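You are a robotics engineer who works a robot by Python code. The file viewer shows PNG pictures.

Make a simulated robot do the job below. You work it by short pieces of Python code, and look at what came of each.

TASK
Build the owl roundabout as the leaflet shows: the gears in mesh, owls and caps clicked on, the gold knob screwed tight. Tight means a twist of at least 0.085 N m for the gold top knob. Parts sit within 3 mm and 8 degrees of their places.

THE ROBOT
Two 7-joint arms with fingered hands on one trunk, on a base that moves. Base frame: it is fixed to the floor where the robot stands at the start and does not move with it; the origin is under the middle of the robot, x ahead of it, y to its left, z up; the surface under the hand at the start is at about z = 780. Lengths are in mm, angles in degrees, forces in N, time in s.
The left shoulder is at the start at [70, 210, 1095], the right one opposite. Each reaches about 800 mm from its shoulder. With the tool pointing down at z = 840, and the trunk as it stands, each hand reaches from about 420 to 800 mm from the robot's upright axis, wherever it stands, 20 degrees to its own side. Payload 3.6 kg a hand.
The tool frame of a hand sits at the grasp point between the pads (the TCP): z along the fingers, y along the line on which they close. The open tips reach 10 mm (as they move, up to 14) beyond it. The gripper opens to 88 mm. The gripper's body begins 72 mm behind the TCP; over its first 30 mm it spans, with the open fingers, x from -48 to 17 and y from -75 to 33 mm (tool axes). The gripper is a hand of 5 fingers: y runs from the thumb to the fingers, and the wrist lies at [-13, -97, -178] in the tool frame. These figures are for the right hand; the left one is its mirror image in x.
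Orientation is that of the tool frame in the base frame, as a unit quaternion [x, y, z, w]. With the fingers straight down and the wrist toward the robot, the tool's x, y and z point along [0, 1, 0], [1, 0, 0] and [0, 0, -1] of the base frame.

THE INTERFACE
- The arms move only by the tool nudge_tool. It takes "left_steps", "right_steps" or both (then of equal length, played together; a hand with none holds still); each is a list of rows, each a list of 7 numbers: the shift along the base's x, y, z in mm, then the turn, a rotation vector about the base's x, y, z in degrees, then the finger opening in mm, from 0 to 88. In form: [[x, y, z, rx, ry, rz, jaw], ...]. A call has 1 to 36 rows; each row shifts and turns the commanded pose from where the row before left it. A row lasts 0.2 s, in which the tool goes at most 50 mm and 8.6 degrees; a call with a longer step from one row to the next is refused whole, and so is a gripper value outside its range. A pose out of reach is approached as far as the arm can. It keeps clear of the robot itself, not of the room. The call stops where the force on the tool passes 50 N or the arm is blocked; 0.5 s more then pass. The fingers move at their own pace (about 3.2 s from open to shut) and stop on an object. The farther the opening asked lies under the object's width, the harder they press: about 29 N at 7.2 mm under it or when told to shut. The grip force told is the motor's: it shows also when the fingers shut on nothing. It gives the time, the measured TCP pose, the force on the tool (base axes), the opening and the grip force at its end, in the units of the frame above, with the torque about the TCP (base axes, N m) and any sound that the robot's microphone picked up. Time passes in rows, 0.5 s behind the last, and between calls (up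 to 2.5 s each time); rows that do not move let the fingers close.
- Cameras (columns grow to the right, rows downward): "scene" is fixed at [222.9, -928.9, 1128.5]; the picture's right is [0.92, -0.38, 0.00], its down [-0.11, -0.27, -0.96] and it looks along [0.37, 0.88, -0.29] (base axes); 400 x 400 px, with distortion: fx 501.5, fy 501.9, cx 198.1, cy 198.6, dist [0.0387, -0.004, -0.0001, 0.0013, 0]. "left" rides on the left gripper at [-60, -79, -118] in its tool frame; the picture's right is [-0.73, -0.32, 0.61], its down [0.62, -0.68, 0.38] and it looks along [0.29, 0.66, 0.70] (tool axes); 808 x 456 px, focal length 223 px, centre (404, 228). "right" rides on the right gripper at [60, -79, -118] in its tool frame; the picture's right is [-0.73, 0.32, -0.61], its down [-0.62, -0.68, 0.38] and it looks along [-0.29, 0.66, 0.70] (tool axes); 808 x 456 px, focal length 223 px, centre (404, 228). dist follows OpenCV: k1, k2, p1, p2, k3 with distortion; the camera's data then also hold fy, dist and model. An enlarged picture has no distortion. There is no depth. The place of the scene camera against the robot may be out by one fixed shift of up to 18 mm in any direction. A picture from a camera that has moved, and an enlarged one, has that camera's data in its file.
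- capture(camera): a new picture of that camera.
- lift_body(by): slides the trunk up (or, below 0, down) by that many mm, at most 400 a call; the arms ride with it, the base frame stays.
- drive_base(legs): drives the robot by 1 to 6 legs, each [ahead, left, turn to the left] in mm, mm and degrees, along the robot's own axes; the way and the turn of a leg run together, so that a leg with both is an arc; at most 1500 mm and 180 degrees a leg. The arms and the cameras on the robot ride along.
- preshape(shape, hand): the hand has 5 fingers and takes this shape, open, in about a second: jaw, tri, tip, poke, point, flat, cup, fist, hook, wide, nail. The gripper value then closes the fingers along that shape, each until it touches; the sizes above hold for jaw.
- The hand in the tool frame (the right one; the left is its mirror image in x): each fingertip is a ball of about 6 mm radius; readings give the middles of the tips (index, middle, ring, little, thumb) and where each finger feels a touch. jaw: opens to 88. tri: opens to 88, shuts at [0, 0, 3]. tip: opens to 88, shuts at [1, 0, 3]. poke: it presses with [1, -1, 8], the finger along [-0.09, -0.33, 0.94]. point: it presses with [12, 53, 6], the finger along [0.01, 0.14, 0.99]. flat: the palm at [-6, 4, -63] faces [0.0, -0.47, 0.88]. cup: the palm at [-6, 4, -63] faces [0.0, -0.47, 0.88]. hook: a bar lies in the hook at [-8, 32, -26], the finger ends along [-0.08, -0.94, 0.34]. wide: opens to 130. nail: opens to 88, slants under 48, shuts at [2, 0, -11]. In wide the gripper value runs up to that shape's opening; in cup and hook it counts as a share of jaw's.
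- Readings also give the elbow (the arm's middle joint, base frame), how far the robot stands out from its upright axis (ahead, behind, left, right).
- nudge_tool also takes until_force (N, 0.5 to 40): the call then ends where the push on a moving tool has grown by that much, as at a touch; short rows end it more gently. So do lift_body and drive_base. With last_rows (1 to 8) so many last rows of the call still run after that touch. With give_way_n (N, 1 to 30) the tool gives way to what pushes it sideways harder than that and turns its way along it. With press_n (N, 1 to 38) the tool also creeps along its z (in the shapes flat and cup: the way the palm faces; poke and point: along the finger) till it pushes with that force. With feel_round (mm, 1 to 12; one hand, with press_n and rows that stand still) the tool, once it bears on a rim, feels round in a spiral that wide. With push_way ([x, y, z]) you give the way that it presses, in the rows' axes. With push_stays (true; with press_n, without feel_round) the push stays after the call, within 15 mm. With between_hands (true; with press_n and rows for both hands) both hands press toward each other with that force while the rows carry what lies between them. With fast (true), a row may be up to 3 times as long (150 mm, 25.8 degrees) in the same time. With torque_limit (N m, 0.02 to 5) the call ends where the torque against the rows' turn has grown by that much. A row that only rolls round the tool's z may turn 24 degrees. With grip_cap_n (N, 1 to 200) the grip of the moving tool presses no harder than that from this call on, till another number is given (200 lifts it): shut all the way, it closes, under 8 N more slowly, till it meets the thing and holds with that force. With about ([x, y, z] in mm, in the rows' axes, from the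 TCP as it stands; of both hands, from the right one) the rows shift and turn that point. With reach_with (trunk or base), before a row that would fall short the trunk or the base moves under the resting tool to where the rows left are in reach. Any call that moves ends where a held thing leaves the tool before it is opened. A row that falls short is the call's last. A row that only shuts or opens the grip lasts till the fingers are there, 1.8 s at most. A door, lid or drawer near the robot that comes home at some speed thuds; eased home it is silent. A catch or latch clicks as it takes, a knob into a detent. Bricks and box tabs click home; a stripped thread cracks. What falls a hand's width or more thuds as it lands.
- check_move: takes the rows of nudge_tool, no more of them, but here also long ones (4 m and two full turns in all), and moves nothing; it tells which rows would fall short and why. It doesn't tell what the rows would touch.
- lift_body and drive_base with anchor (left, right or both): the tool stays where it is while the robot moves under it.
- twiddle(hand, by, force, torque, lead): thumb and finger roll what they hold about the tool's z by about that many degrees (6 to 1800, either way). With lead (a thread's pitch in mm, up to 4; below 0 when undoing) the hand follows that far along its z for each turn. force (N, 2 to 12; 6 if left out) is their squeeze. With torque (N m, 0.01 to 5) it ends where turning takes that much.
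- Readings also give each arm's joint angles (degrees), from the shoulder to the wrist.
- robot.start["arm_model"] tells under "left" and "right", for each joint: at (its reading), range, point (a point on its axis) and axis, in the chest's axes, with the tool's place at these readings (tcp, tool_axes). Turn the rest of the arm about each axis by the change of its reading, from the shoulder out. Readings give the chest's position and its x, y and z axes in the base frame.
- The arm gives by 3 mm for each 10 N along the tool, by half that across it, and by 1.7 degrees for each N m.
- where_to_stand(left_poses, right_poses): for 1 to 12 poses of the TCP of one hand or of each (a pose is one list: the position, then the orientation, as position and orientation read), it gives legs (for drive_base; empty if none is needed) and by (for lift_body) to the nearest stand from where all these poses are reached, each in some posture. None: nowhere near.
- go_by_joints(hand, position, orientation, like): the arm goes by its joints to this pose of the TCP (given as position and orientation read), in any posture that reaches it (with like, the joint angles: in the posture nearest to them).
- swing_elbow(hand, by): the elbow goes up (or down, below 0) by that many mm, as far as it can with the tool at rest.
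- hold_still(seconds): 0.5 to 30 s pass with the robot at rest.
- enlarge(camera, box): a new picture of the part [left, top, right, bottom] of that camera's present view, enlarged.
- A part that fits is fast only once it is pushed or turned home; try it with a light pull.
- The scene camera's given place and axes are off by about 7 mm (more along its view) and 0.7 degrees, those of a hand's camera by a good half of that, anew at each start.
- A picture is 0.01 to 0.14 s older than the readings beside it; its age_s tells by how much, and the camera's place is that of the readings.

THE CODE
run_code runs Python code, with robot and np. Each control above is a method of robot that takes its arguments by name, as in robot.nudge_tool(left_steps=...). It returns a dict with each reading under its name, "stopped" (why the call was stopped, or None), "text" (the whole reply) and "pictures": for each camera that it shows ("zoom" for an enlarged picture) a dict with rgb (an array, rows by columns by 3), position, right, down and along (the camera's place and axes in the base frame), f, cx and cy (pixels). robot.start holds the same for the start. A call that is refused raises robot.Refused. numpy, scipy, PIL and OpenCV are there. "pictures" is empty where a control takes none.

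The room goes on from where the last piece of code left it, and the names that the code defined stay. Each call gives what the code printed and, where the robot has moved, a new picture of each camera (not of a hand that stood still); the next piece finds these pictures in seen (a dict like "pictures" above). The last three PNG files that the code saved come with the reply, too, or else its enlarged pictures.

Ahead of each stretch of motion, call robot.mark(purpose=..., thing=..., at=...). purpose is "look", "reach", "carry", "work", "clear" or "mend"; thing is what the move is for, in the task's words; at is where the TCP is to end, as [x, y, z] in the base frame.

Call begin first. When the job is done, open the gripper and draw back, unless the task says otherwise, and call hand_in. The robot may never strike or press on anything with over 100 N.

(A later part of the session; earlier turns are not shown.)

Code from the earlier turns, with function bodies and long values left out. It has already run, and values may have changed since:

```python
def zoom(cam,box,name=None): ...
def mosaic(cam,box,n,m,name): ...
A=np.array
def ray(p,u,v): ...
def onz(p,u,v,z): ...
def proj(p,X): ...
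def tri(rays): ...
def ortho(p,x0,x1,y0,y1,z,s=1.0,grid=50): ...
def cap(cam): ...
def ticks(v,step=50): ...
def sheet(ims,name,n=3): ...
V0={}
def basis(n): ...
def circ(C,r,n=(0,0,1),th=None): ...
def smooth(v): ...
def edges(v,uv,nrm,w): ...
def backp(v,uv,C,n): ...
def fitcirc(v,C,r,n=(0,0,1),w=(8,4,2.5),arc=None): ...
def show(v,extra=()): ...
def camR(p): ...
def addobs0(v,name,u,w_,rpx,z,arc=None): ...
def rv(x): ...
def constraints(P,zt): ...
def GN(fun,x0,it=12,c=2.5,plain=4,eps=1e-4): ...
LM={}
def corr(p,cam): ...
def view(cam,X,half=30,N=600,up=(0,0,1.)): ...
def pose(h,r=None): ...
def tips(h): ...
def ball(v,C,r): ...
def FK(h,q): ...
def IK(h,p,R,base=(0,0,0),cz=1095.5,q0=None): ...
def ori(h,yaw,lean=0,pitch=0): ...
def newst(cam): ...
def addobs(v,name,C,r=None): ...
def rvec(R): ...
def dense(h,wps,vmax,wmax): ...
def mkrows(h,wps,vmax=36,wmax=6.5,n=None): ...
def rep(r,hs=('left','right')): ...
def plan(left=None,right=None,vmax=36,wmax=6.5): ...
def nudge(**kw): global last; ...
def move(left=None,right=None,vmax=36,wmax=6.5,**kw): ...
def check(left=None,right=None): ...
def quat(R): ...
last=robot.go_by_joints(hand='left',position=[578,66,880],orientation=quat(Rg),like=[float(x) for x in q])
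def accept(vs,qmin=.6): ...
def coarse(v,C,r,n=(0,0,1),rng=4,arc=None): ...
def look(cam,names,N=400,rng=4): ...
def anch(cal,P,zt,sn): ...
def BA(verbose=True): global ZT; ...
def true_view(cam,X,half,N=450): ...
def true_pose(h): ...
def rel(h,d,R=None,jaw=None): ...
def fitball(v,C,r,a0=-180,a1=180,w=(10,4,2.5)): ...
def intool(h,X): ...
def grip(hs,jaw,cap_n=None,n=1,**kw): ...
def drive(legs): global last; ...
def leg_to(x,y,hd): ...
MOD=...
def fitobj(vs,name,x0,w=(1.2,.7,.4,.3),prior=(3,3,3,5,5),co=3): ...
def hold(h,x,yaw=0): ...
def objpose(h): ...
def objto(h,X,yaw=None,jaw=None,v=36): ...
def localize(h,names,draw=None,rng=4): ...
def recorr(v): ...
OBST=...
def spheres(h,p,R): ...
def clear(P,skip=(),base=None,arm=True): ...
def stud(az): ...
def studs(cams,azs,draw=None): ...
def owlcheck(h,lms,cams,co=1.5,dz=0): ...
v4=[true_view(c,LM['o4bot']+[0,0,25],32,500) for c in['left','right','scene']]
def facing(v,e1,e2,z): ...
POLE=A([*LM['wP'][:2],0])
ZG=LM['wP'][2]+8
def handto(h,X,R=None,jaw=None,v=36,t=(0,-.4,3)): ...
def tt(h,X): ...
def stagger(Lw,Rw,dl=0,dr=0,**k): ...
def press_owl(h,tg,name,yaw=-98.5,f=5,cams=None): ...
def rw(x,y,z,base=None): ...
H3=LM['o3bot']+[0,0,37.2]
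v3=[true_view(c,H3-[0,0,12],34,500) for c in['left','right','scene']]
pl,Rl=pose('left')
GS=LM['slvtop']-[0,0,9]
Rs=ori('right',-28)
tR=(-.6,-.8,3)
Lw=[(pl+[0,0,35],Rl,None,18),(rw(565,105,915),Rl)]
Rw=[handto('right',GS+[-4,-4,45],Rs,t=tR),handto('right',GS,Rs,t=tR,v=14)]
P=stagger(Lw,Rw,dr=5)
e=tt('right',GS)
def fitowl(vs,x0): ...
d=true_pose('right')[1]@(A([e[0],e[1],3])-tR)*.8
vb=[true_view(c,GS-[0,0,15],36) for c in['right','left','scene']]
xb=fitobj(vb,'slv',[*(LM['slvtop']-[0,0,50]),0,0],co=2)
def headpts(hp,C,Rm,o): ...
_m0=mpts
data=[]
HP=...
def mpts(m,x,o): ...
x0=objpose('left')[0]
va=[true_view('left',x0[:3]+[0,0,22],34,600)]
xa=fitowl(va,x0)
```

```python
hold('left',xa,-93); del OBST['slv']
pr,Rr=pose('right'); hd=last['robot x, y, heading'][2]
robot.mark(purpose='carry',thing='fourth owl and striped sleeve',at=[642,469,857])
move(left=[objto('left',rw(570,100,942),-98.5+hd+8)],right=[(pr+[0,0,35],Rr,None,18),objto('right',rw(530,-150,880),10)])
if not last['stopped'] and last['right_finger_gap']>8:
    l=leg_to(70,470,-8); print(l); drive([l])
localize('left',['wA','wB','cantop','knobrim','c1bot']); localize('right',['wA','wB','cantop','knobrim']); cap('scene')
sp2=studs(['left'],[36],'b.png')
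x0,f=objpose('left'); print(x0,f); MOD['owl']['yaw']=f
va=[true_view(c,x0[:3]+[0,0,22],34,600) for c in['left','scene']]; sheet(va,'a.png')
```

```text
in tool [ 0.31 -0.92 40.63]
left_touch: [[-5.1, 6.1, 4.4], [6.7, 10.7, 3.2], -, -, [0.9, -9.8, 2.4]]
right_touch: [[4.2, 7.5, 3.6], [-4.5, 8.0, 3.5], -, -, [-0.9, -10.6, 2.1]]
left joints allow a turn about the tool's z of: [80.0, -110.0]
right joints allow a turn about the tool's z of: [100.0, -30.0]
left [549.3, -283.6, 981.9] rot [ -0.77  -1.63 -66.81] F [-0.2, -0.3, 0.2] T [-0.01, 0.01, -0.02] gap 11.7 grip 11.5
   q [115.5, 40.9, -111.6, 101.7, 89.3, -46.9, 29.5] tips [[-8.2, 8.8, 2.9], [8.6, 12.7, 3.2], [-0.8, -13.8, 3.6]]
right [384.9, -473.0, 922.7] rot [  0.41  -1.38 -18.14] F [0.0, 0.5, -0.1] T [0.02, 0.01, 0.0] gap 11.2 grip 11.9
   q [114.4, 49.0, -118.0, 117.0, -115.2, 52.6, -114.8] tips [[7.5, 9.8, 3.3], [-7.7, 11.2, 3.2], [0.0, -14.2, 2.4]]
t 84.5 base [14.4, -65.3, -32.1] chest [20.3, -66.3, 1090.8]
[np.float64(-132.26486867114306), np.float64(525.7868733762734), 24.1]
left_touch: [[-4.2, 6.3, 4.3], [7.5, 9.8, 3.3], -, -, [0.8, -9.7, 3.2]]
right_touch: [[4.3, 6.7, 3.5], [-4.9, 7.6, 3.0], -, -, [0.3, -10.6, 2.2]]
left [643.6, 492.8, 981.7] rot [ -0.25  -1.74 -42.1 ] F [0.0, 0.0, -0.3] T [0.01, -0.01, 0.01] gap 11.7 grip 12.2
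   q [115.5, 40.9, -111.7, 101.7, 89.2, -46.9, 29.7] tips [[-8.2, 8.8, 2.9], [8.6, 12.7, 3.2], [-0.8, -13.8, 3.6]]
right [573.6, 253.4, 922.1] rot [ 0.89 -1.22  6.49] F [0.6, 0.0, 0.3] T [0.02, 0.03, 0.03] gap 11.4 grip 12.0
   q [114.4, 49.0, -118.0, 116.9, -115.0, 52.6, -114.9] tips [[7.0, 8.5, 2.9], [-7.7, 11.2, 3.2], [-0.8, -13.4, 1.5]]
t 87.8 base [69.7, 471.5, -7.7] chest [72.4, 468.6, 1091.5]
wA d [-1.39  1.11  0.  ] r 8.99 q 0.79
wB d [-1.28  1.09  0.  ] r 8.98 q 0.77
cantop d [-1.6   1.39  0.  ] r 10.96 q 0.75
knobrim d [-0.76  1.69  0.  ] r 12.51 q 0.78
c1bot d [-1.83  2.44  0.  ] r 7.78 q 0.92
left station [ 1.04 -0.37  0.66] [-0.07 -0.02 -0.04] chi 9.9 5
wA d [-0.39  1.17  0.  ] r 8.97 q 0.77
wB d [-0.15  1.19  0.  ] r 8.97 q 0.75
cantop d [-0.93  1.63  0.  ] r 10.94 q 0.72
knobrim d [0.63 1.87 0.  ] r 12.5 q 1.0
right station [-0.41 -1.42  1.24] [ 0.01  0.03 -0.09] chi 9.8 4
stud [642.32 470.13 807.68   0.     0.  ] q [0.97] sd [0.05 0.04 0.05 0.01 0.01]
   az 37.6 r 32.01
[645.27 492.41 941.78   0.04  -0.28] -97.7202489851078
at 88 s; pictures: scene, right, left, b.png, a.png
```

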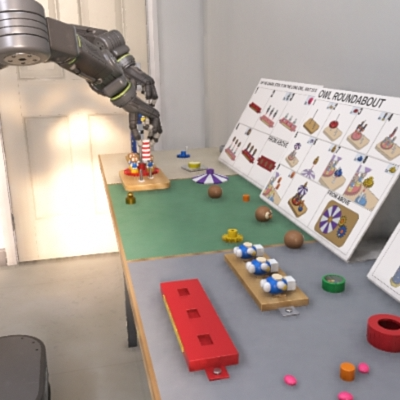

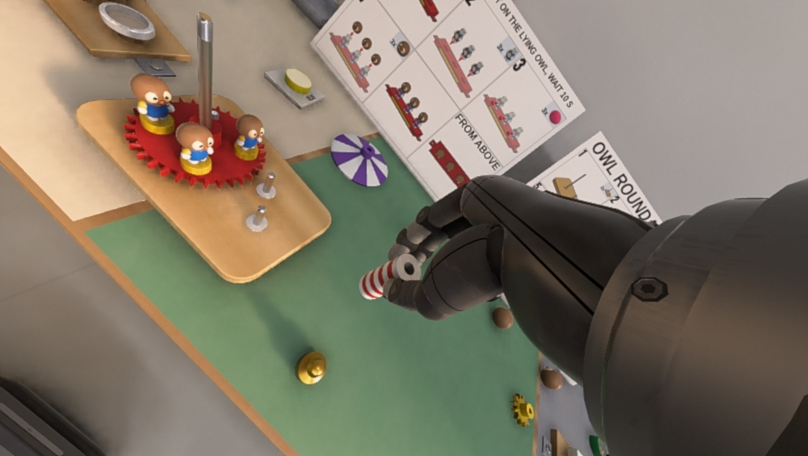

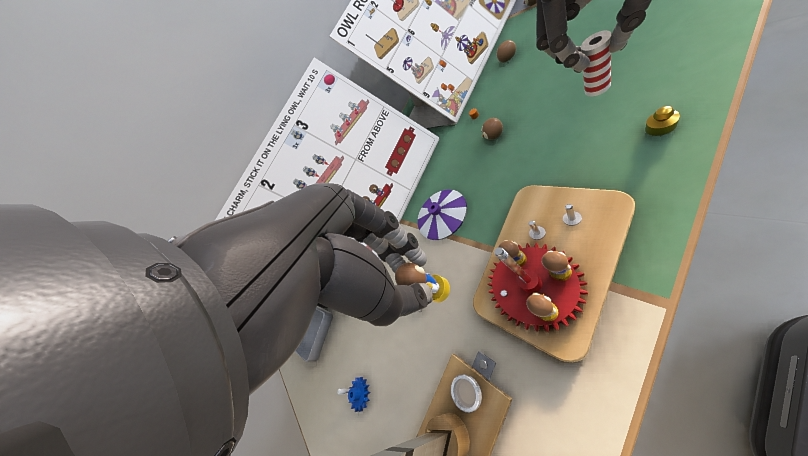

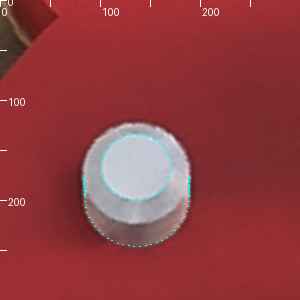

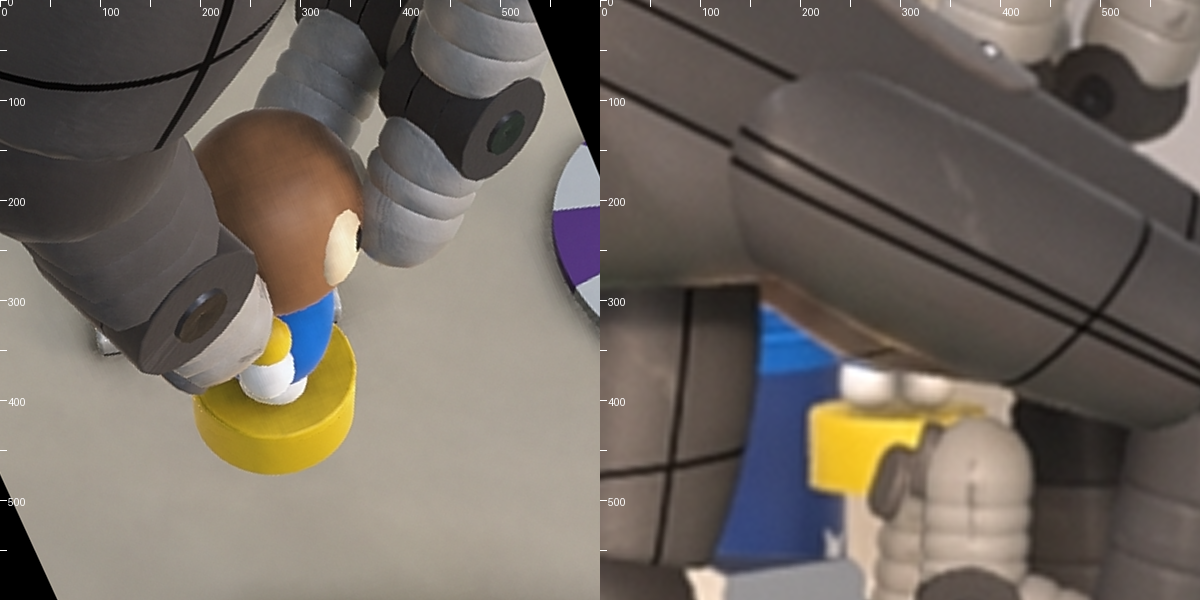

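```python
TG=sp2[36]
xa=fitowl(va[:1],x0); hold('left',(xa+x0)/2,f)
Lw=[objto('left',TG+[5,7,60],-97.5),objto('left',TG+[0,0,9.5],-97.5,v=16)]
P=plan(left=Lw); clear(P)
robot.mark(purpose='carry',thing='fourth owl',at=Lw[-1][0].round(1).tolist())
nudge(**P)
localize('left',['wA','wB','cantop','knobrim','c1bot']); localize('right',['wA','wB','cantop','knobrim']); cap('scene')
x0,f=objpose('left'); print(x0,f); MOD['owl']['yaw']=f
va=[true_view(c,x0[:3]+[0,0,18],34,600) for c in['left','right','scene']]
xa=fitowl(va[:2],x0); sheet([show(v,[circ(TG,3.5)]) for v in va[:2]]+[show(va[2],[mpts(MOD['owl'],xa,va[2]['position'])[0],circ(TG,3.5)])],'a.png')
```

```text
owl [646.72 495.02 942.37   0.38   0.04] q [0.59] sd [0.3  0.06 0.57 0.2  0.42]

in tool [ 1.76 -1.25 40.33]
{('left', 'pole'): (17, 7, 12), ('left', 'owlA'): (10, 7, 0), ('left', 'owlC'): (7, 7, 2)} hands 138 3 rows 8
left_touch: [[-4.8, 5.8, 1.8], [7.7, 9.6, 3.2], -, -, [1.2, -10.2, 3.0]]
right_touch: [[4.2, 7.1, 4.2], [-4.4, 7.9, 3.0], -, -, [0.6, -10.6, 1.9]]
left joints allow a turn about the tool's z of: [10.0, -120.0]
left [639.8, 470.3, 857.8] rot [ -0.41  -1.74 -42.09] F [1.0, -0.3, -0.1] T [0.0, 0.02, -0.02] gap 11.8 grip 12.2
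   q [102.7, 35.9, -117.3, 101.4, 67.6, -36.9, 45.5] tips [[-8.2, 8.8, 2.9], [8.1, 13.2, 3.2], [-0.1, -14.1, 1.8]]
t 89.9 base [69.8, 471.5, -7.7] chest [73.2, 469.0, 1089.8]
wA d [-0.34 -0.92  0.  ] r 8.99 q 0.82
wB d [-0.24 -0.92  0.  ] r 8.99 q 0.82
cantop d [-0.1  -0.75  0.  ] r 11.01 q 0.93
knobrim d [ 0.3  -0.31  0.  ] r 12.52 q 0.8
c1bot d [-0.09 -0.42  0.  ] r 8.06 q 0.86
left station [0.4  1.19 0.35] [-0.02  0.06 -0.07] chi 7.7 5
wA d [-0.85  1.57  0.  ] r 9.02 q 0.75
wB d [-0.76  1.56  0.  ] r 9.01 q 0.77
cantop d [-0.38  1.77  0.  ] r 11.01 q 0.76
knobrim d [-0.39  1.65  0.  ] r 12.57 q 1.0
right station [ 0.67 -1.4   0.27] [-0.02  0.03 -0.06] chi 7.7 4
[641.3  472.76 817.71   0.11   0.02] -97.74836647065892
owl [642.53 473.03 817.49  -0.16  -0.41] q [0.67, 0.52] sd [0.07 0.05 0.1  0.14 0.17]
at 90 s; pictures: scene, left, a.png
```

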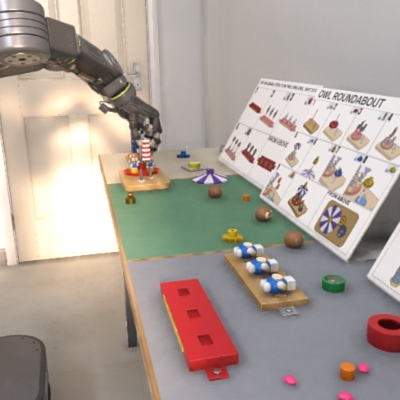

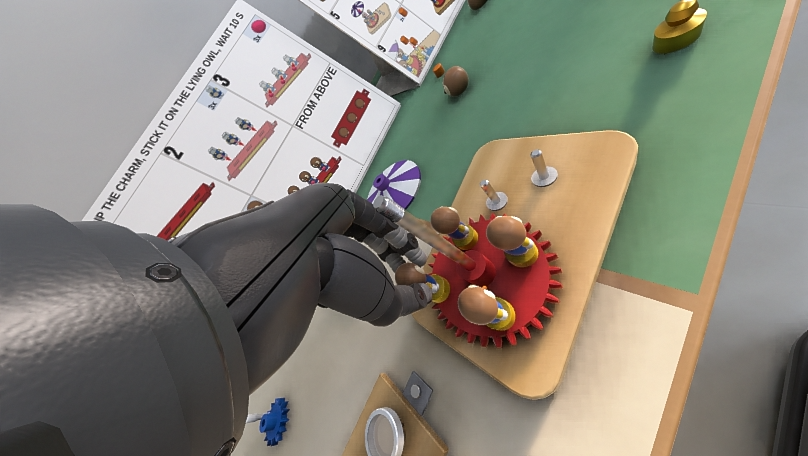

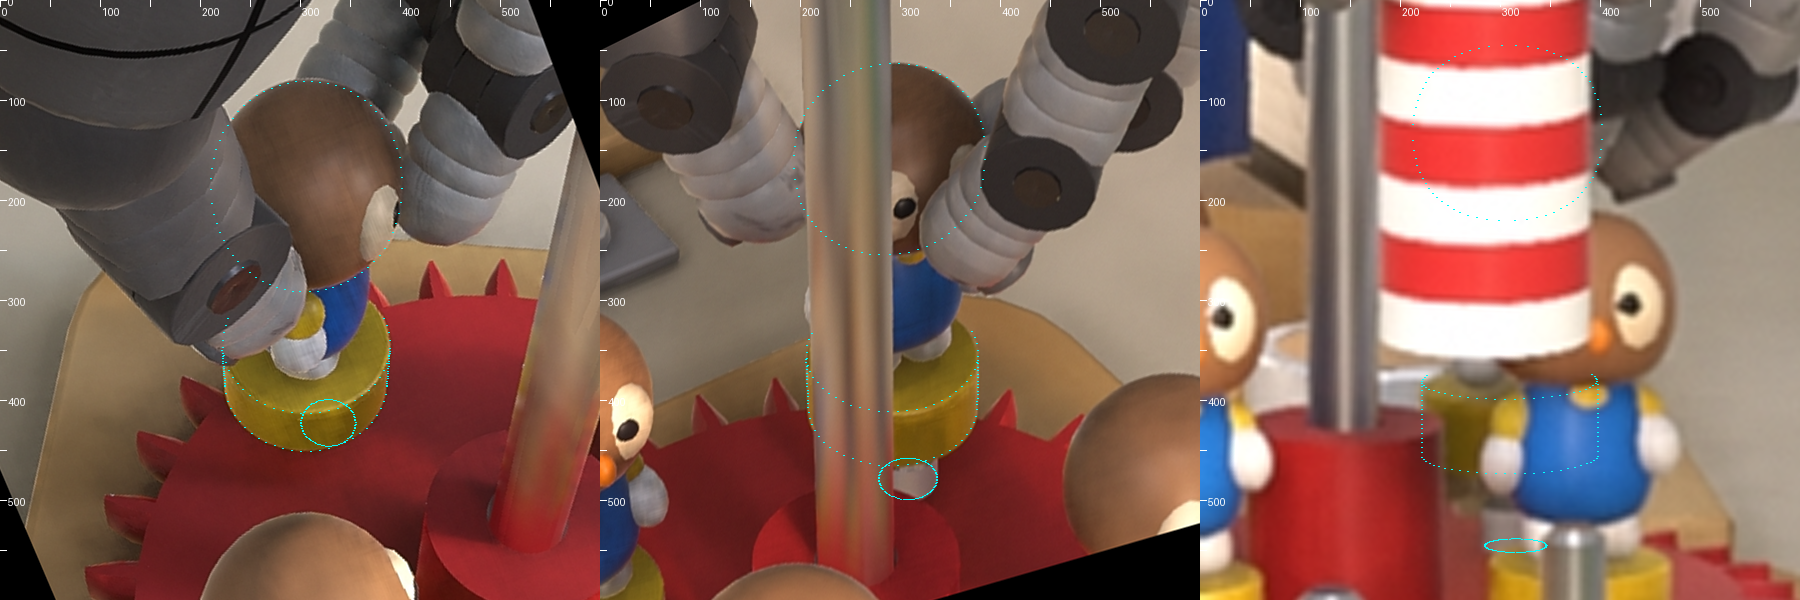

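```python
az=[np.degrees(np.arctan2(*(v['position']-xa[:3])[1::-1])) for v in va]; print(az)
f4=((az[1]+29.4)+(az[0]%360-11+90-360))/2; print(f4)
hold('left',xa,float(np.clip(f4,-105,-98)))
press_owl('left',TG[:2]+[0.05,0],'fourth owl',yaw=-98,cams=['left','right'])
```

```text
[np.float64(176.04255006964428), np.float64(-132.36494479384223), np.float64(-106.7024638386341)]
-103.96119736209897
in tool [ 2.79 -0.52 40.57]
[ 0.33 -3.23 -0.99] [0.14 0.42 5.96]
left_touch: [[-5.3, 5.8, 2.8], [7.2, 9.9, 3.1], -, -, [0.3, -10.3, 3.0]]
right_touch: [[4.1, 7.2, 3.3], [-5.1, 8.4, 2.5], -, -, [0.6, -10.5, 1.9]]
left joints allow a turn about the tool's z of: [10.0, -110.0]
heard: snap
left [640.1, 467.7, 846.3] rot [ -0.49  -1.15 -36.1 ] F [0.9, 1.1, 3.5] T [0.0, 0.03, -0.01] gap 13.7 grip 11.7
   q [100.6, 34.5, -116.2, 101.4, 61.5, -40.8, 55.7] tips [[-8.2, 8.8, 2.9], [8.1, 13.2, 3.2], [1.2, -14.5, 2.2]]
t 92.0 base [69.8, 471.5, -7.7] chest [72.8, 468.9, 1089.8]
left_touch: [[-5.3, 7.2, 3.3], [6.2, 10.7, 2.9], -, -, [1.0, -10.6, 2.9]]
right_touch: [[4.1, 6.8, 3.6], [-5.3, 8.6, 4.0], -, -, [0.2, -10.0, 1.7]]
left joints allow a turn about the tool's z of: [10.0, -110.0]
left [640.1, 468.0, 847.9] rot [ -0.49  -1.15 -36.1 ] F [-1.6, -0.4, -2.5] T [0.01, 0.02, -0.01] gap 13.7 grip 11.9
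   q [100.8, 34.6, -116.1, 101.6, 61.8, -41.0, 55.5] tips [[-8.2, 8.8, 2.9], [8.1, 13.2, 3.2], [0.4, -14.6, 2.2]]
t 93.1 base [69.8, 471.5, -7.7] chest [73.1, 468.8, 1089.7]
at 93 s; pictures: scene, left, a.png
```

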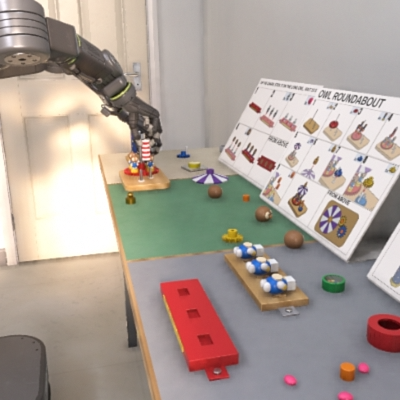

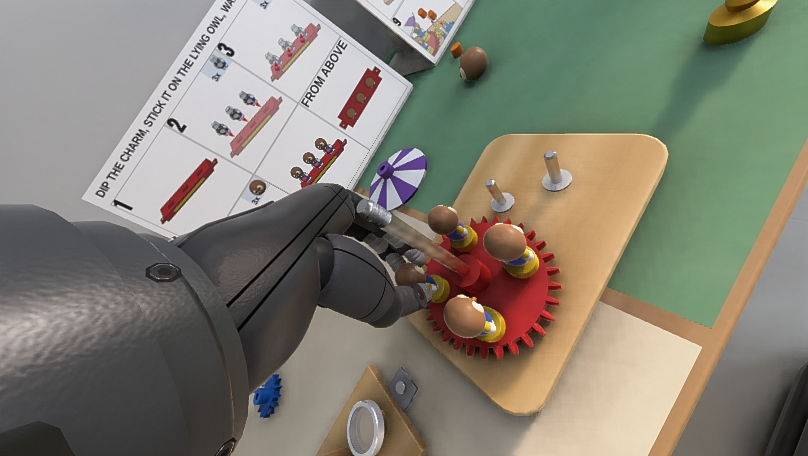

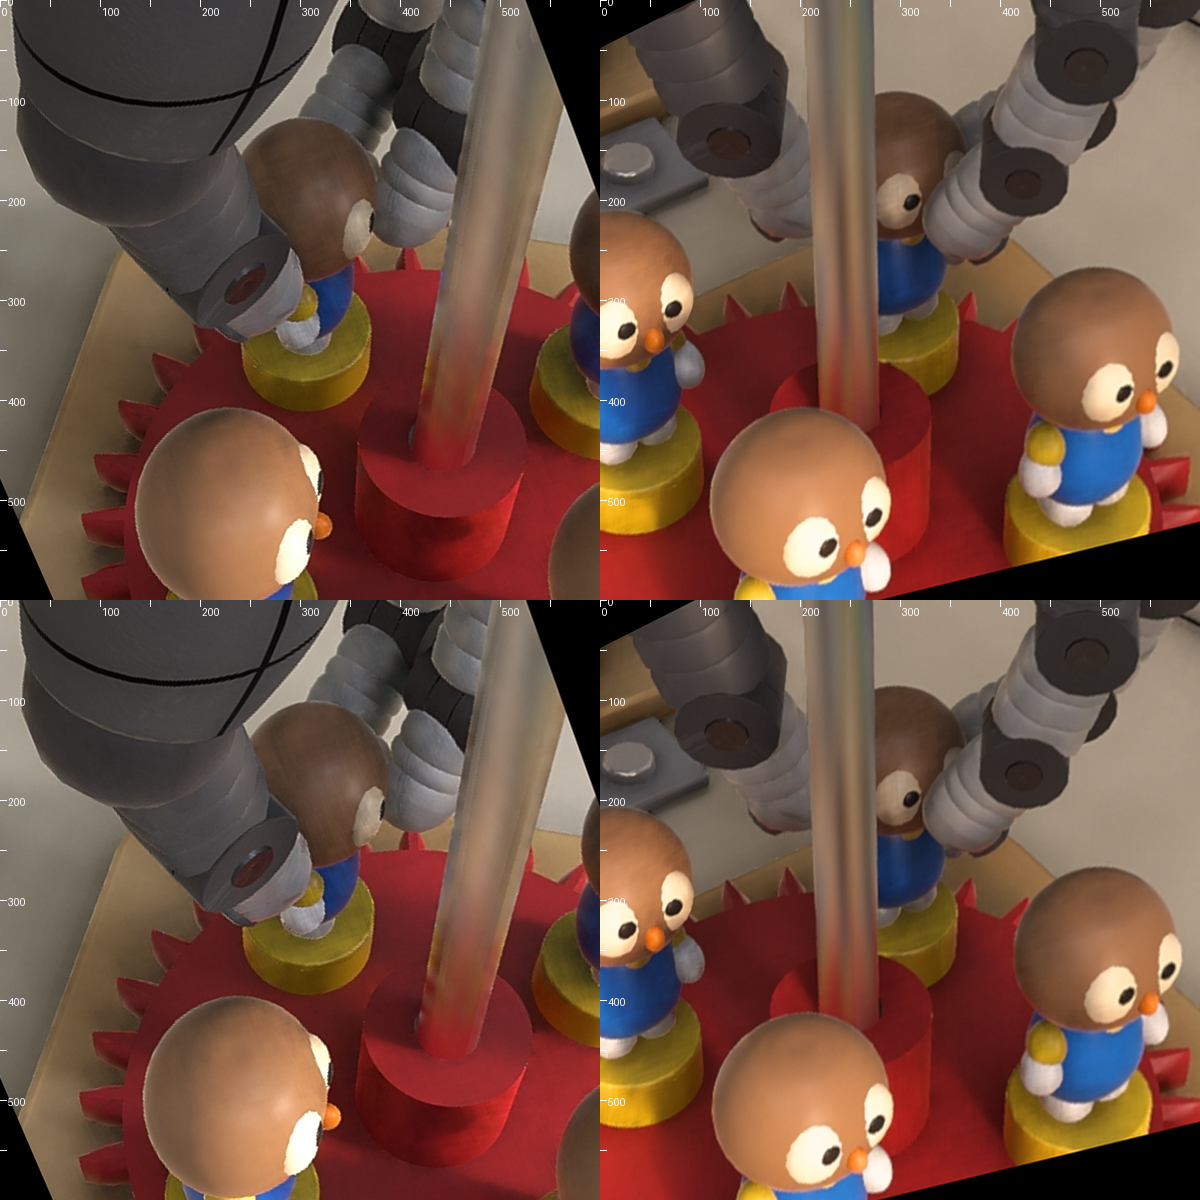

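```python
OBST['owlD']=(*stud(37)[:2],855,11)
robot.mark(purpose='clear',thing='fourth owl',at=[580,615,930])
nudge(left_steps=[[0,0,-1.5,0,0,0,0],[0,0,0,0,0,0,26]])
localize('right',['wA','wB','cantop','knobrim']); cap('scene')
x0=objpose('right')[0]; print(x0)
vb=[true_view(c,x0[:3]+[0,0,25],36) for c in['right','scene']]
xb=fitobj(vb,'slv',x0,co=1.5); hold('right',xb,10)
pl,Rl=pose('left')
Lw=[(pl+[5,7,28],Rl,26,16),([630,520,915],ori('left',-36)),([580,615,930],ori('left',-38))]
Rw=[objto('right',POLE+[-8,-36,938],12),objto('right',POLE+[0,0,935],12),objto('right',POLE+[0,0,924.5],12,v=10)]
P=stagger(Lw,Rw,dr=4); clear(P)
robot.mark(purpose='carry',thing='striped sleeve',at=Rw[-1][0].round(1).tolist())
nudge(**P)
localize('right',['wA','wB','cantop','glue','blutop','knobrim']); localize('left',['wA','wB','cantop','knobrim','glue','c1bot']); cap('scene')
x0=objpose('right')[0]; print(x0)
vb=[true_view(c,x0[:3]+[0,0,18],40,600) for c in['right','left','scene']]
xb=fitobj(vb,'slv',x0,co=1.5); sheet([show(v,[circ(LM['tP'],3)]) for v in vb],'a.png'); print(LM['tP'])
```

```text
right_touch: [[4.3, 7.8, 3.5], [-5.3, 7.9, 2.8], -, -, [0.4, -10.9, 2.6]]
left joints allow a turn about the tool's z of: [10.0, -110.0]
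left [640.9, 467.3, 848.3] rot [ -0.49  -1.15 -36.1 ] F [0.9, -0.5, 0.3] T [0.0, -0.01, -0.02] gap 25.9 grip 0.1
   q [100.7, 34.6, -116.1, 101.5, 61.6, -41.0, 55.6] tips [[-8.4, 18.9, 3.7], [7.9, 19.1, 2.9], [0.0, -20.6, 2.8]]
t 94.9 base [69.8, 471.5, -7.7] chest [73.2, 468.9, 1089.8]
wA d [-0.85  1.52  0.  ] r 9.02 q 0.74
wB d [-0.76  1.5   0.  ] r 9.0 q 0.75
cantop d [-0.37  1.72  0.  ] r 11.01 q 0.78
knobrim d [-0.4   1.57  0.  ] r 12.57 q 1.0
right station [ 0.68 -1.34  0.24] [-0.02  0.03 -0.06] chi 7.3 4
[574.63 251.66 878.57  -0.16  -0.37]
slv [574.2  253.22 879.86   0.17   0.02] q [0.78, 0.51] sd [0.08 0.09 0.04 0.11 0.11]
in tool [-0.25 -2.06 42.91]
{('left', 'pole'): (15, 0, 14), ('left', 'owlA'): (13, 0, 0), ('left', 'owlC'): (6, 0, 2), ('left', 'owlD'): (5, 0, 2)} hands 76 12 rows 13
right_touch: [[3.7, 7.1, 3.4], [-4.0, 8.6, 3.7], -, -, [0.1, -9.3, 2.6]]
left joints allow a turn about the tool's z of: [100.0, -80.0]
right joints allow a turn about the tool's z of: [70.0, -40.0]
left [579.6, 614.4, 926.4] rot [ -0.17  -0.33 -37.9 ] F [-0.2, -0.6, -0.6] T [-0.01, 0.04, -0.01] gap 25.9 grip 0.1
   q [117.9, 66.0, -119.5, 122.1, 79.1, -47.3, 30.6] tips [[-8.4, 18.9, 3.7], [7.9, 19.1, 2.9], [0.0, -20.6, 2.8]]
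right [616.7, 452.8, 965.9] rot [ 0.89 -1.22  8.51] F [0.2, -0.5, -0.2] T [0.03, 0.01, -0.02] gap 10.9 grip 11.3
   q [113.0, 14.6, -108.1, 96.7, -106.5, 60.3, -105.2] tips [[7.0, 8.5, 2.9], [-7.3, 11.7, 4.0], [-0.2, -13.6, 2.0]]
t 98.8 base [69.8, 471.5, -7.7] chest [71.8, 472.6, 1091.4]
wA d [-0.19 -0.69  0.  ] r 9.03 q 0.78
wB d [-0.12 -0.75  0.  ] r 9.02 q 0.82
cantop d [ 0.09 -0.48  0.  ] r 10.97 q 0.31
glue d [-0.32 -0.74  0.  ] r 18.95 q 0.94
blutop d [-0.62 -1.16  0.  ] r 8.99 q 0.8
knobrim out
skip cantop
right station [0.02 0.5  0.16] [ 0.05 -0.02  0.01] chi 1.4 4
wA d [-1.73 -3.45  0.  ] r 8.77 q 0.22
wB d [-0.56 -0.94  0.  ] r 9.01 q 0.81
cantop d [-0.2  -0.45  0.  ] r 11.0 q 0.92
knobrim d [-0.16 -0.65  0.  ] r 12.55 q 0.8
glue d [-0.34 -0.73  0.  ] r 19.03 q 0.71
c1bot d [-0.3   0.08  0.  ] r 7.77 q 0.87
skip wA
left station [ 0.5   0.96 -0.11] [-0.02 -0.01 -0.05] chi 12.2 5
[615.64 453.63 923.1    0.38  -0.03]
slv [615.84 452.06 923.9    1.46   0.3 ] q [0.73, 0.85, 0.35] sd [0.07 0.09 0.03 0.11 0.1 ]
[616.97 450.6  921.02]
at 99 s; pictures: scene, right, left, a.png
```

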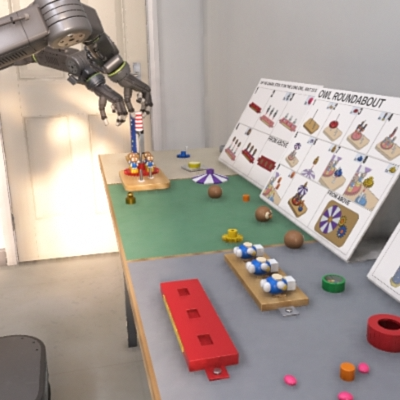

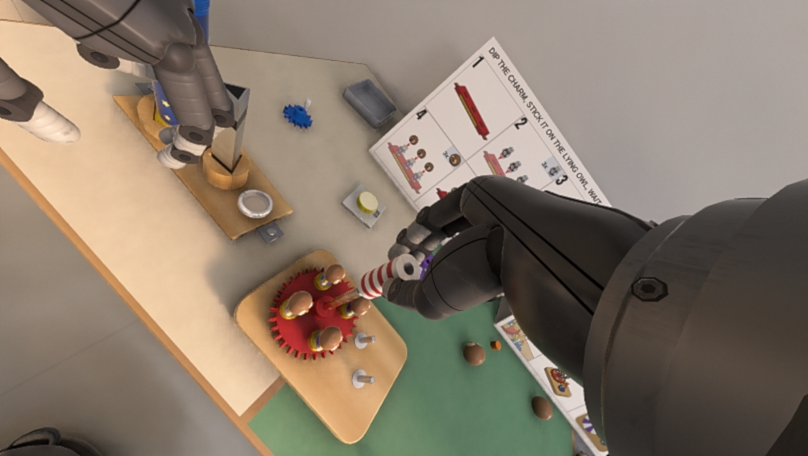

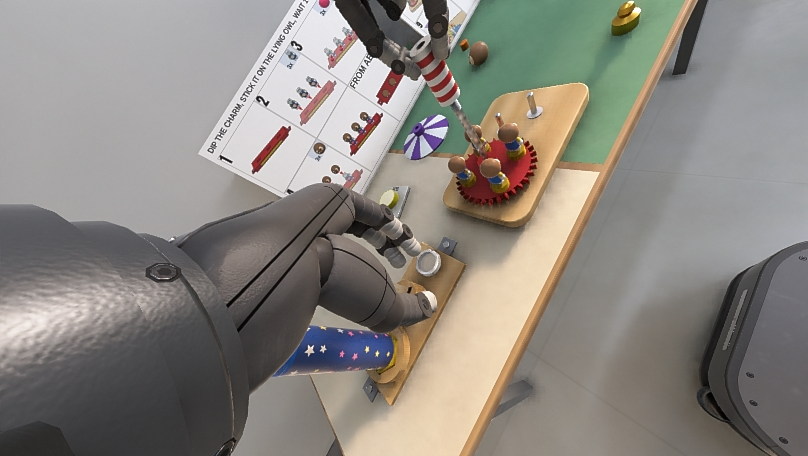

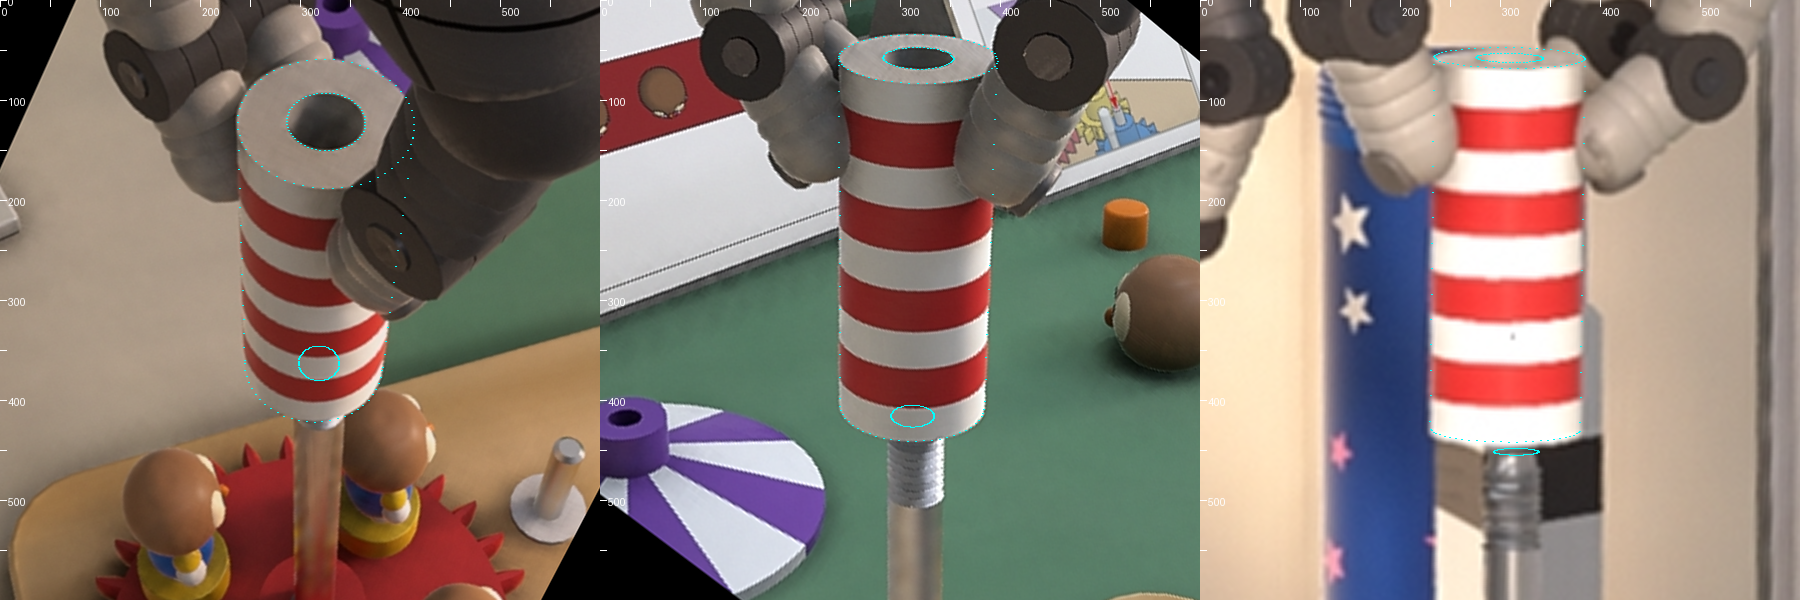

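```python
POLE=A([616.4,450.7,0]); hold('right',xb,12)
def slide(h,XY,zend,name,yaw=None,f=4,slow=6,over=1.5,jaw=0):
    z=objpose(h)[0][2]; w=objto(h,[*XY[:2],z-.7],yaw); p,R=pose(h); d=w[0]-p; dr=rvec(w[1]@R.T); print(d,dr)
    robot.mark(purpose='carry',thing=name,at=(p+[*d[:2],zend-z]).round(1).tolist())
    rest=z-.7-zend+over-slow-5; n=max(1,int(np.ceil(rest/5)))
    dz=[2]*int(slow/2)+[rest/n]*n+[2.5,1.5,1]
    return nudge(**{h+'_steps':[[*map(float,d),*map(float,dr),jaw]]+[[0,0,-float(k),0,0,0,jaw] for k in dz]},until_force=f)
r=slide('right',POLE,ZG+20,'striped sleeve',f=5)
localize('right',['wA','wB','glue','blutop']); localize('left',['wB','cantop','knobrim','glue','c1bot']); cap('scene')
x0=objpose('right')[0]; print(x0)
vb=[true_view(c,x0[:3]+[0,0,30],55,600) for c in['right','left','scene']]
xb=fitobj(vb,'slv',x0,co=2); sheet([show(v) for v in vb],'a.png')
```

```text
in tool [-1.82 -2.07 42.09]
[ 0.33 -0.28 -0.74] [-1.46 -0.3  -0.  ]
right_touch: [[4.4, 7.1, 2.7], [-5.2, 8.4, 3.8], -, -, [-0.1, -9.6, 1.8]]
right joints allow a turn about the tool's z of: [70.0, -40.0]
right [616.6, 451.7, 871.4] rot [-1.22 -1.38  8.6 ] F [-0.1, -0.2, 2.3] T [-0.01, 0.03, -0.01] gap 11.2 grip 11.8
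   q [104.6, 11.3, -115.3, 96.2, -119.5, 56.3, -96.4] tips [[7.0, 8.5, 2.9], [-6.8, 11.4, 3.1], [-0.2, -13.6, 2.0]]
t 104.5 base [69.8, 471.5, -7.7] chest [71.3, 472.7, 1091.4]
wA d [-0.34  0.97  0.  ] r 9.02 q 0.81
wB d [-0.28  0.88  0.  ] r 9.02 q 0.81
glue d [-0.32  1.04  0.  ] r 18.97 q 0.87
blutop d [-0.47  0.91  0.  ] r 8.99 q 0.94
right station [ 0.3  -0.84  0.03] [-0.01 -0.01 -0.02] chi 2.0 4
wB d [-0.46 -0.87  0.  ] r 9.01 q 0.82
cantop d [-0.11 -0.4   0.  ] r 10.99 q 0.93
knobrim d [-0.06 -0.59  0.  ] r 12.56 q 0.79
glue d [-0.27 -0.66  0.  ] r 19.01 q 0.7
c1bot d [ 3.94 -9.05  0.  ] r 11.17 q 0.16
skip c1bot
left station [0.41 0.68 0.02] [ 0.01  0.   -0.03] chi 5.1 4
[616.2  447.88 829.37  -0.69  -0.  ]
slv [616.83 450.45 828.02   0.08   0.16] q [0.45, 0.52, 0.32] sd [0.07 0.08 0.05 0.11 0.1 ]
at 105 s; pictures: scene, right, a.png
```

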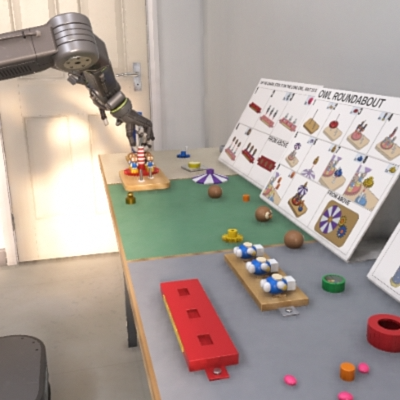

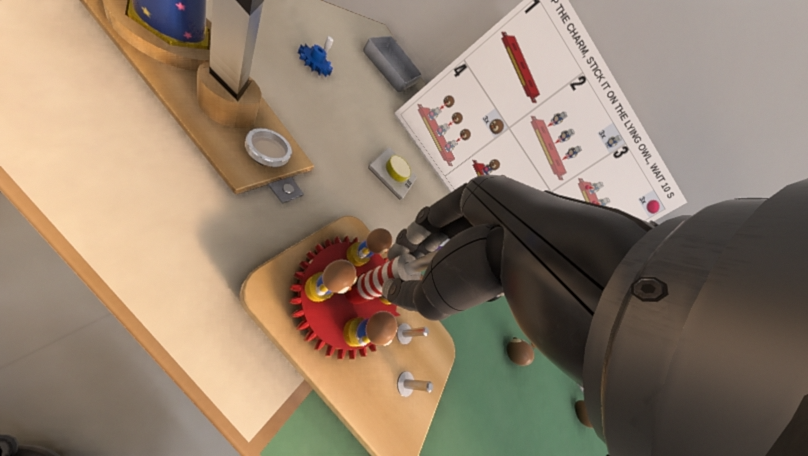

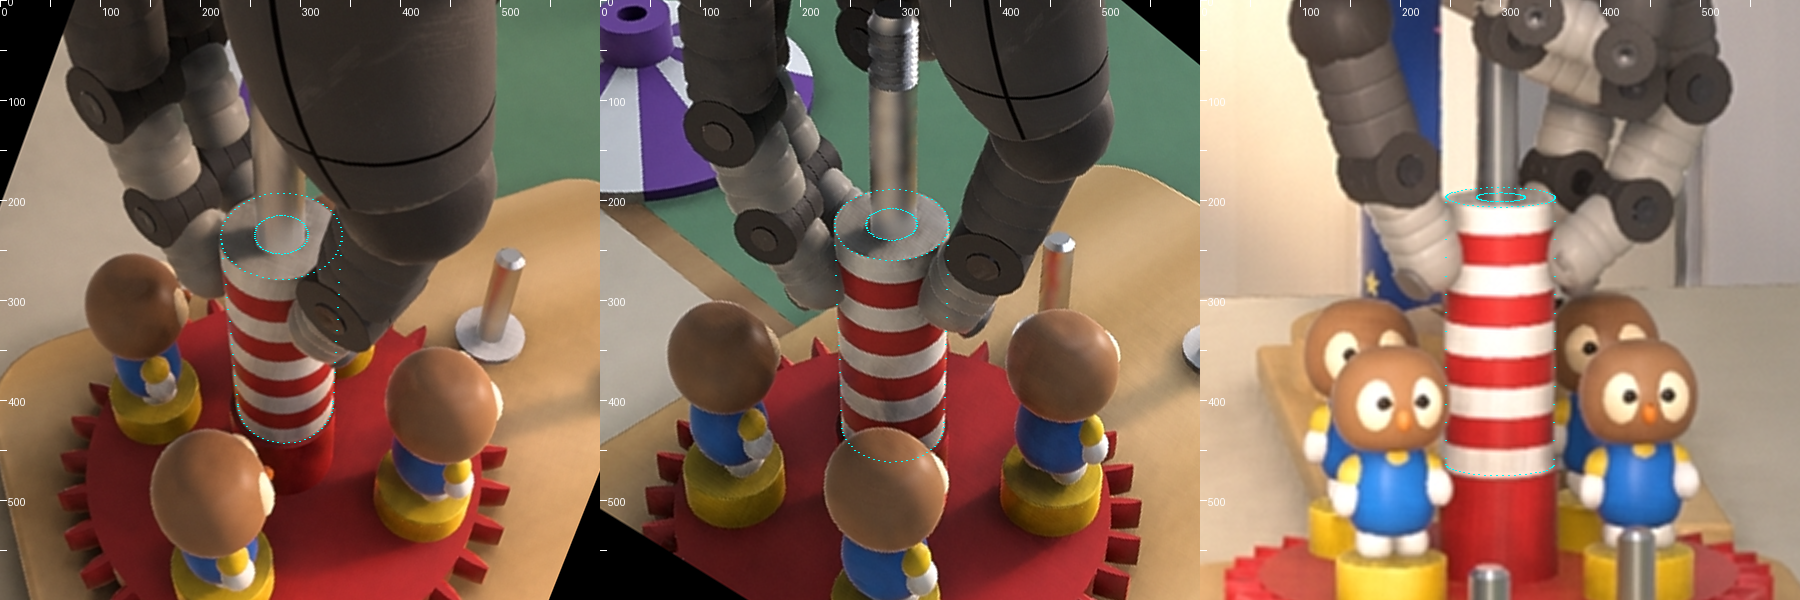

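```python
OBST['sleeve']=(*POLE[:2],878,10)
robot.mark(purpose='clear',thing='striped sleeve',at=[622,415,895])
grip('right',35)
pr,Rr=pose('right'); GC=LM['cantop']-[0,0,6.3]; Rc=ori('right',2)
Rw=[(pr+[5,-32,22],Rr,35,18),handto('right',GC+[-110,25,92],Rc,t=tR),handto('right',GC+[-3,0,28],Rc,t=tR),handto('right',GC,Rc,t=tR,v=14)]
P=plan(right=Rw); clear(P)
robot.mark(purpose='reach',thing='canopy',at=Rw[-1][0].round(1).tolist())
nudge(**P)
localize('right',['cantop','glue','blutop','c1bot']); e=tt('right',GC); print(e); cap('scene'); cap('left')
sheet([view(c,GC,36) for c in['right','left','scene']],'a.png')
```

```text
left_mean force: [-0.15, 0.03, -0.07]
right_mean force: [-0.19, -0.05, 0.61]
right joints allow a turn about the tool's z of: [70.0, -40.0]
right [617.4, 451.1, 870.3] rot [-1.22 -1.38  8.6 ] F [0.4, -0.3, -1.2] T [0.0, -0.04, 0.0] gap 33.6 grip 0.0
   q [104.6, 11.3, -115.4, 96.2, -119.6, 56.3, -96.3] tips [[6.7, 23.0, 3.7], [-7.3, 24.4, 4.8], [0.6, -23.7, 2.9]]
t 106.4 base [69.8, 471.5, -7.7] chest [71.8, 472.7, 1091.4]
{('right', 'pole'): (5, 0, 5), ('right', 'owlA'): (11, 0, 1), ('right', 'owlB'): (7, 0, 2), ('right', 'owlC'): (19, 0, 2), ('right', 'owlD'): (9, 0, 0), ('right', 'sleeve'): (5, 0, 2), ('right', 'can'): (0, 11, 2)} hands 85 0 rows 12
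right joints allow a turn about the tool's z of: [10.0, 0.0]
right [795.4, 356.4, 806.0] rot [0.49 0.   2.11] F [-0.3, -0.4, -0.7] T [-0.03, 0.02, -0.01] gap 33.6 grip 0.0
   q [82.0, -6.9, -105.9, 18.5, -91.9, 42.3, -157.0] tips [[6.7, 23.0, 3.7], [-7.3, 24.4, 4.8], [0.6, -23.7, 2.9]]
t 109.5 base [69.8, 471.5, -7.7] chest [72.2, 472.7, 1091.4]
cantop d [-0.03  1.14  0.  ] r 11.06 q 0.96
glue d [-0.51  1.2   0.  ] r 19.0 q 0.99
blutop out
c1bot d [ 0.24 -0.53  0.  ] r 8.04 q 0.98
right station [ 0.29 -1.38 -0.22] [ 0.11 -0.03 -0.05] chi 6.4 3
[-0.78 -2.9   2.25]
at 110 s; pictures: scene, right, a.png
```

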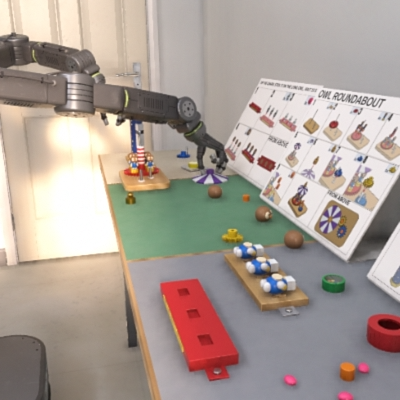

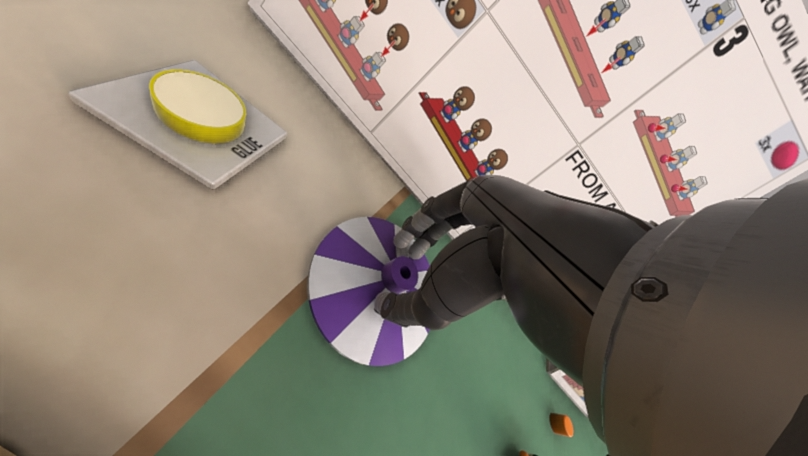

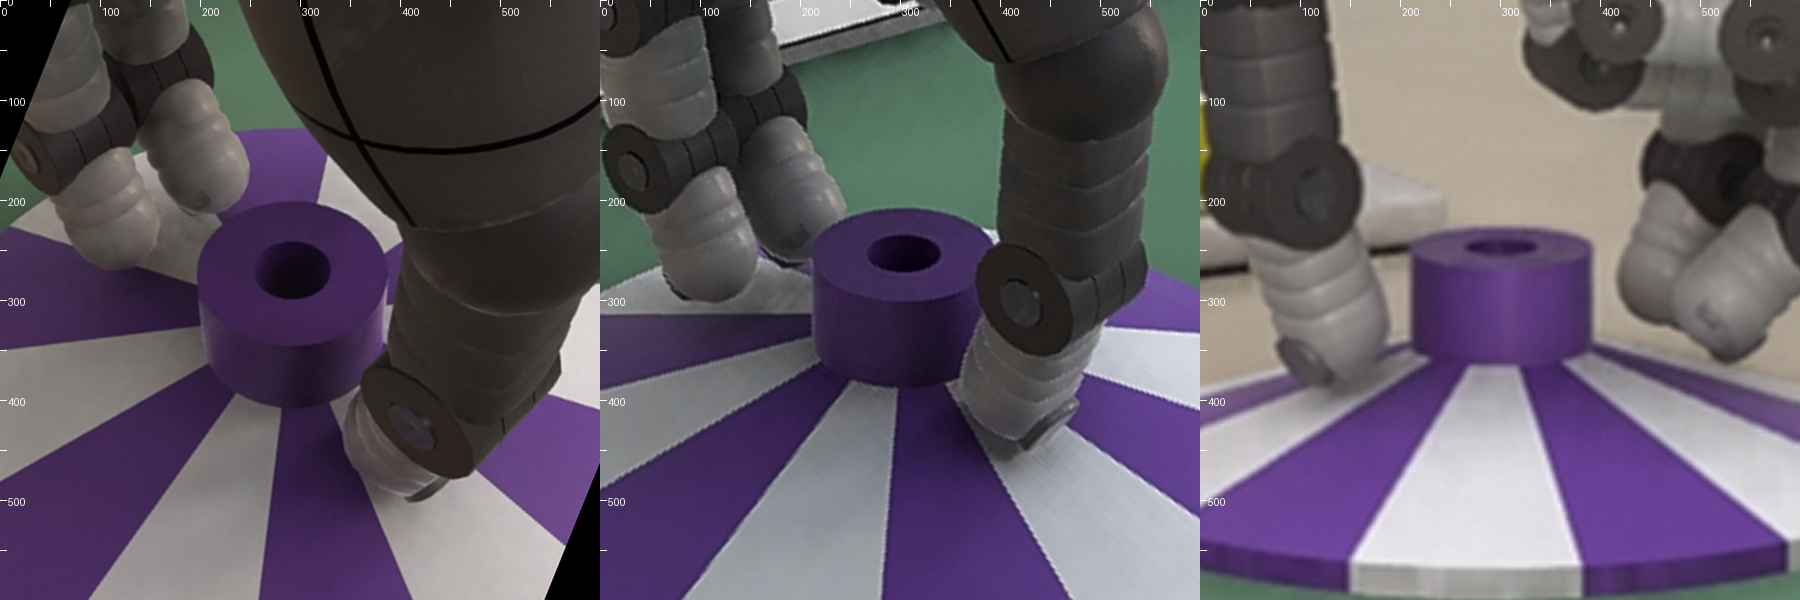

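```python
d=true_pose('right')[1]@(A([e[0],e[1],3])-tR)
nudge(right_steps=[[float(d[0]),float(d[1]),1.4,0,0,0,35],[0,0,0,0,0,0,0]],grip_cap_n=12)
localize('right',['glue','c1bot']); localize('left',['wB','knobrim','glue']); cap('scene')
MOD['can']=dict(c=[(30,11,'t'),(30,4.35,'t'),(0,52,'b'),(18,11,'b')],s=[(18.5,29,11)])
x0=A([*(LM['cantop']-[0,0,30]),0,0]); vb=[true_view(c,x0[:3]+[0,0,15],60,600) for c in['right','left','scene']]
xb=fitobj(vb,'can',x0,co=2); sheet([show(v) for v in vb],'b.png'); hold('right',xb,0); del OBST['can']
if abs(xb[3])<5 and abs(xb[4])<5 and last['right_finger_gap']>9:
    pr,Rr=pose('right')
    Rw=[(pr+[-3,0,35],Rr,None,18),objto('right',[700,405,938],6),objto('right',POLE+[8,-4,938],8),objto('right',POLE+[0,0,924.5],8,v=10)]
    P=plan(right=Rw); clear(P,arm=False)
    robot.mark(purpose='carry',thing='canopy',at=Rw[-1][0].round(1).tolist())
    nudge(**P)
    localize('right',['wA','wB','glue','blutop','c1bot']); localize('left',['wB','knobrim','glue','c1bot']); cap('scene')
    x0=objpose('right')[0]; print(x0)
    vb=[true_view(c,x0[:3]+[0,0,8],60,600) for c in['right','left','scene']]
    xb=fitobj(vb,'can',x0,co=2); sheet([show(v,[circ(POLE+[0,0,921],3),circ(POLE+[0,0,890],4)]) for v in vb],'a.png')
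```

```text
right_touch: [[6.0, 6.2, 4.0], [-5.3, 8.8, 4.8], -, -, [0.4, -11.7, 1.6]]
right joints allow a turn about the tool's z of: [10.0, -10.0]
right [793.5, 357.1, 807.3] rot [ 0.49 -0.16  2.11] F [1.0, 0.0, 0.9] T [0.01, -0.06, -0.02] gap 11.5 grip 8.6
   q [83.1, -4.6, -107.2, 23.6, -93.3, 42.2, -153.0] tips [[8.5, 7.3, 4.4], [-6.3, 12.0, 3.1], [0.4, -16.0, 1.8]]
t 111.7 base [69.8, 471.5, -7.7] chest [72.1, 472.8, 1091.4]
glue d [0.88 1.26 0.  ] r 19.08 q 0.99
c1bot d [ 1.56 -0.75  0.  ] r 8.05 q 0.97
right station [-0.66 -0.81 -0.56] [ 0.04  0.   -0.09] chi 3.5 2
wB d [-0.56 -0.93  0.  ] r 9.02 q 0.82
knobrim d [-0.16 -0.62  0.  ] r 12.55 q 0.78
glue d [-0.33 -0.73  0.  ] r 19.02 q 0.71
left station [0.48 0.78 0.04] [ 0.01  0.01 -0.01] chi 4.1 3
can [792.06 354.17 779.84  -0.2    0.12] q [0.59, 0.6, 0.75] sd [0.06 0.06 0.03 0.08 0.09]
in tool [-2.29 -0.84 26.84]
{('right', 'pole'): (26, 12, 2)} hands 76 12 rows 13
right_touch: [[5.3, 7.0, 4.2], [-5.5, 9.4, 4.3], -, -, [0.0, -11.9, 2.1]]
right joints allow a turn about the tool's z of: [70.0, -40.0]
right [615.4, 452.0, 951.3] rot [ 0.57 -0.08 10.07] F [0.5, -0.8, -0.1] T [0.02, 0.03, 0.04] gap 11.5 grip 11.9
   q [107.1, 15.7, -103.6, 96.5, -110.0, 63.3, -108.2] tips [[8.1, 9.0, 4.2], [-8.8, 12.4, 2.4], [-0.3, -14.7, 2.0]]
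t 114.8 base [69.8, 471.5, -7.7] chest [71.8, 472.7, 1091.5]
wA d [-10.12  32.18   0.  ] r 43.47 q 0.05
wB d [-0.13 -1.31  0.  ] r 9.06 q 0.8
glue d [ 0.49 -0.72  0.  ] r 19.03 q 0.9
blutop d [ 0.45 -0.21  0.  ] r 9.04 q 0.77
c1bot d [ 1.16 -1.79  0.  ] r 7.91 q 0.94
skip wA
right station [ 0.31  0.83 -0.62] [ 0.03  0.02 -0.05] chi 6.5 4
wB d [-0.46 -0.92  0.  ] r 9.02 q 0.82
knobrim d [-0.07 -0.64  0.  ] r 12.56 q 0.79
glue d [-0.19 -0.69  0.  ] r 19.02 q 0.72
c1bot d [ 3.22 -6.04  0.  ] r 8.28 q 0.24
skip c1bot
left station [0.42 0.74 0.  ] [ 0.01  0.01 -0.02] chi 4.0 3
[615.21 450.69 923.77  -0.16   0.16]
can [614.04 450.06 924.01  -0.63   1.25] q [0.65, 0.68, 0.59] sd [0.05 0.05 0.03 0.08 0.09]
at 115 s; pictures: scene, right, b.png, a.png
```

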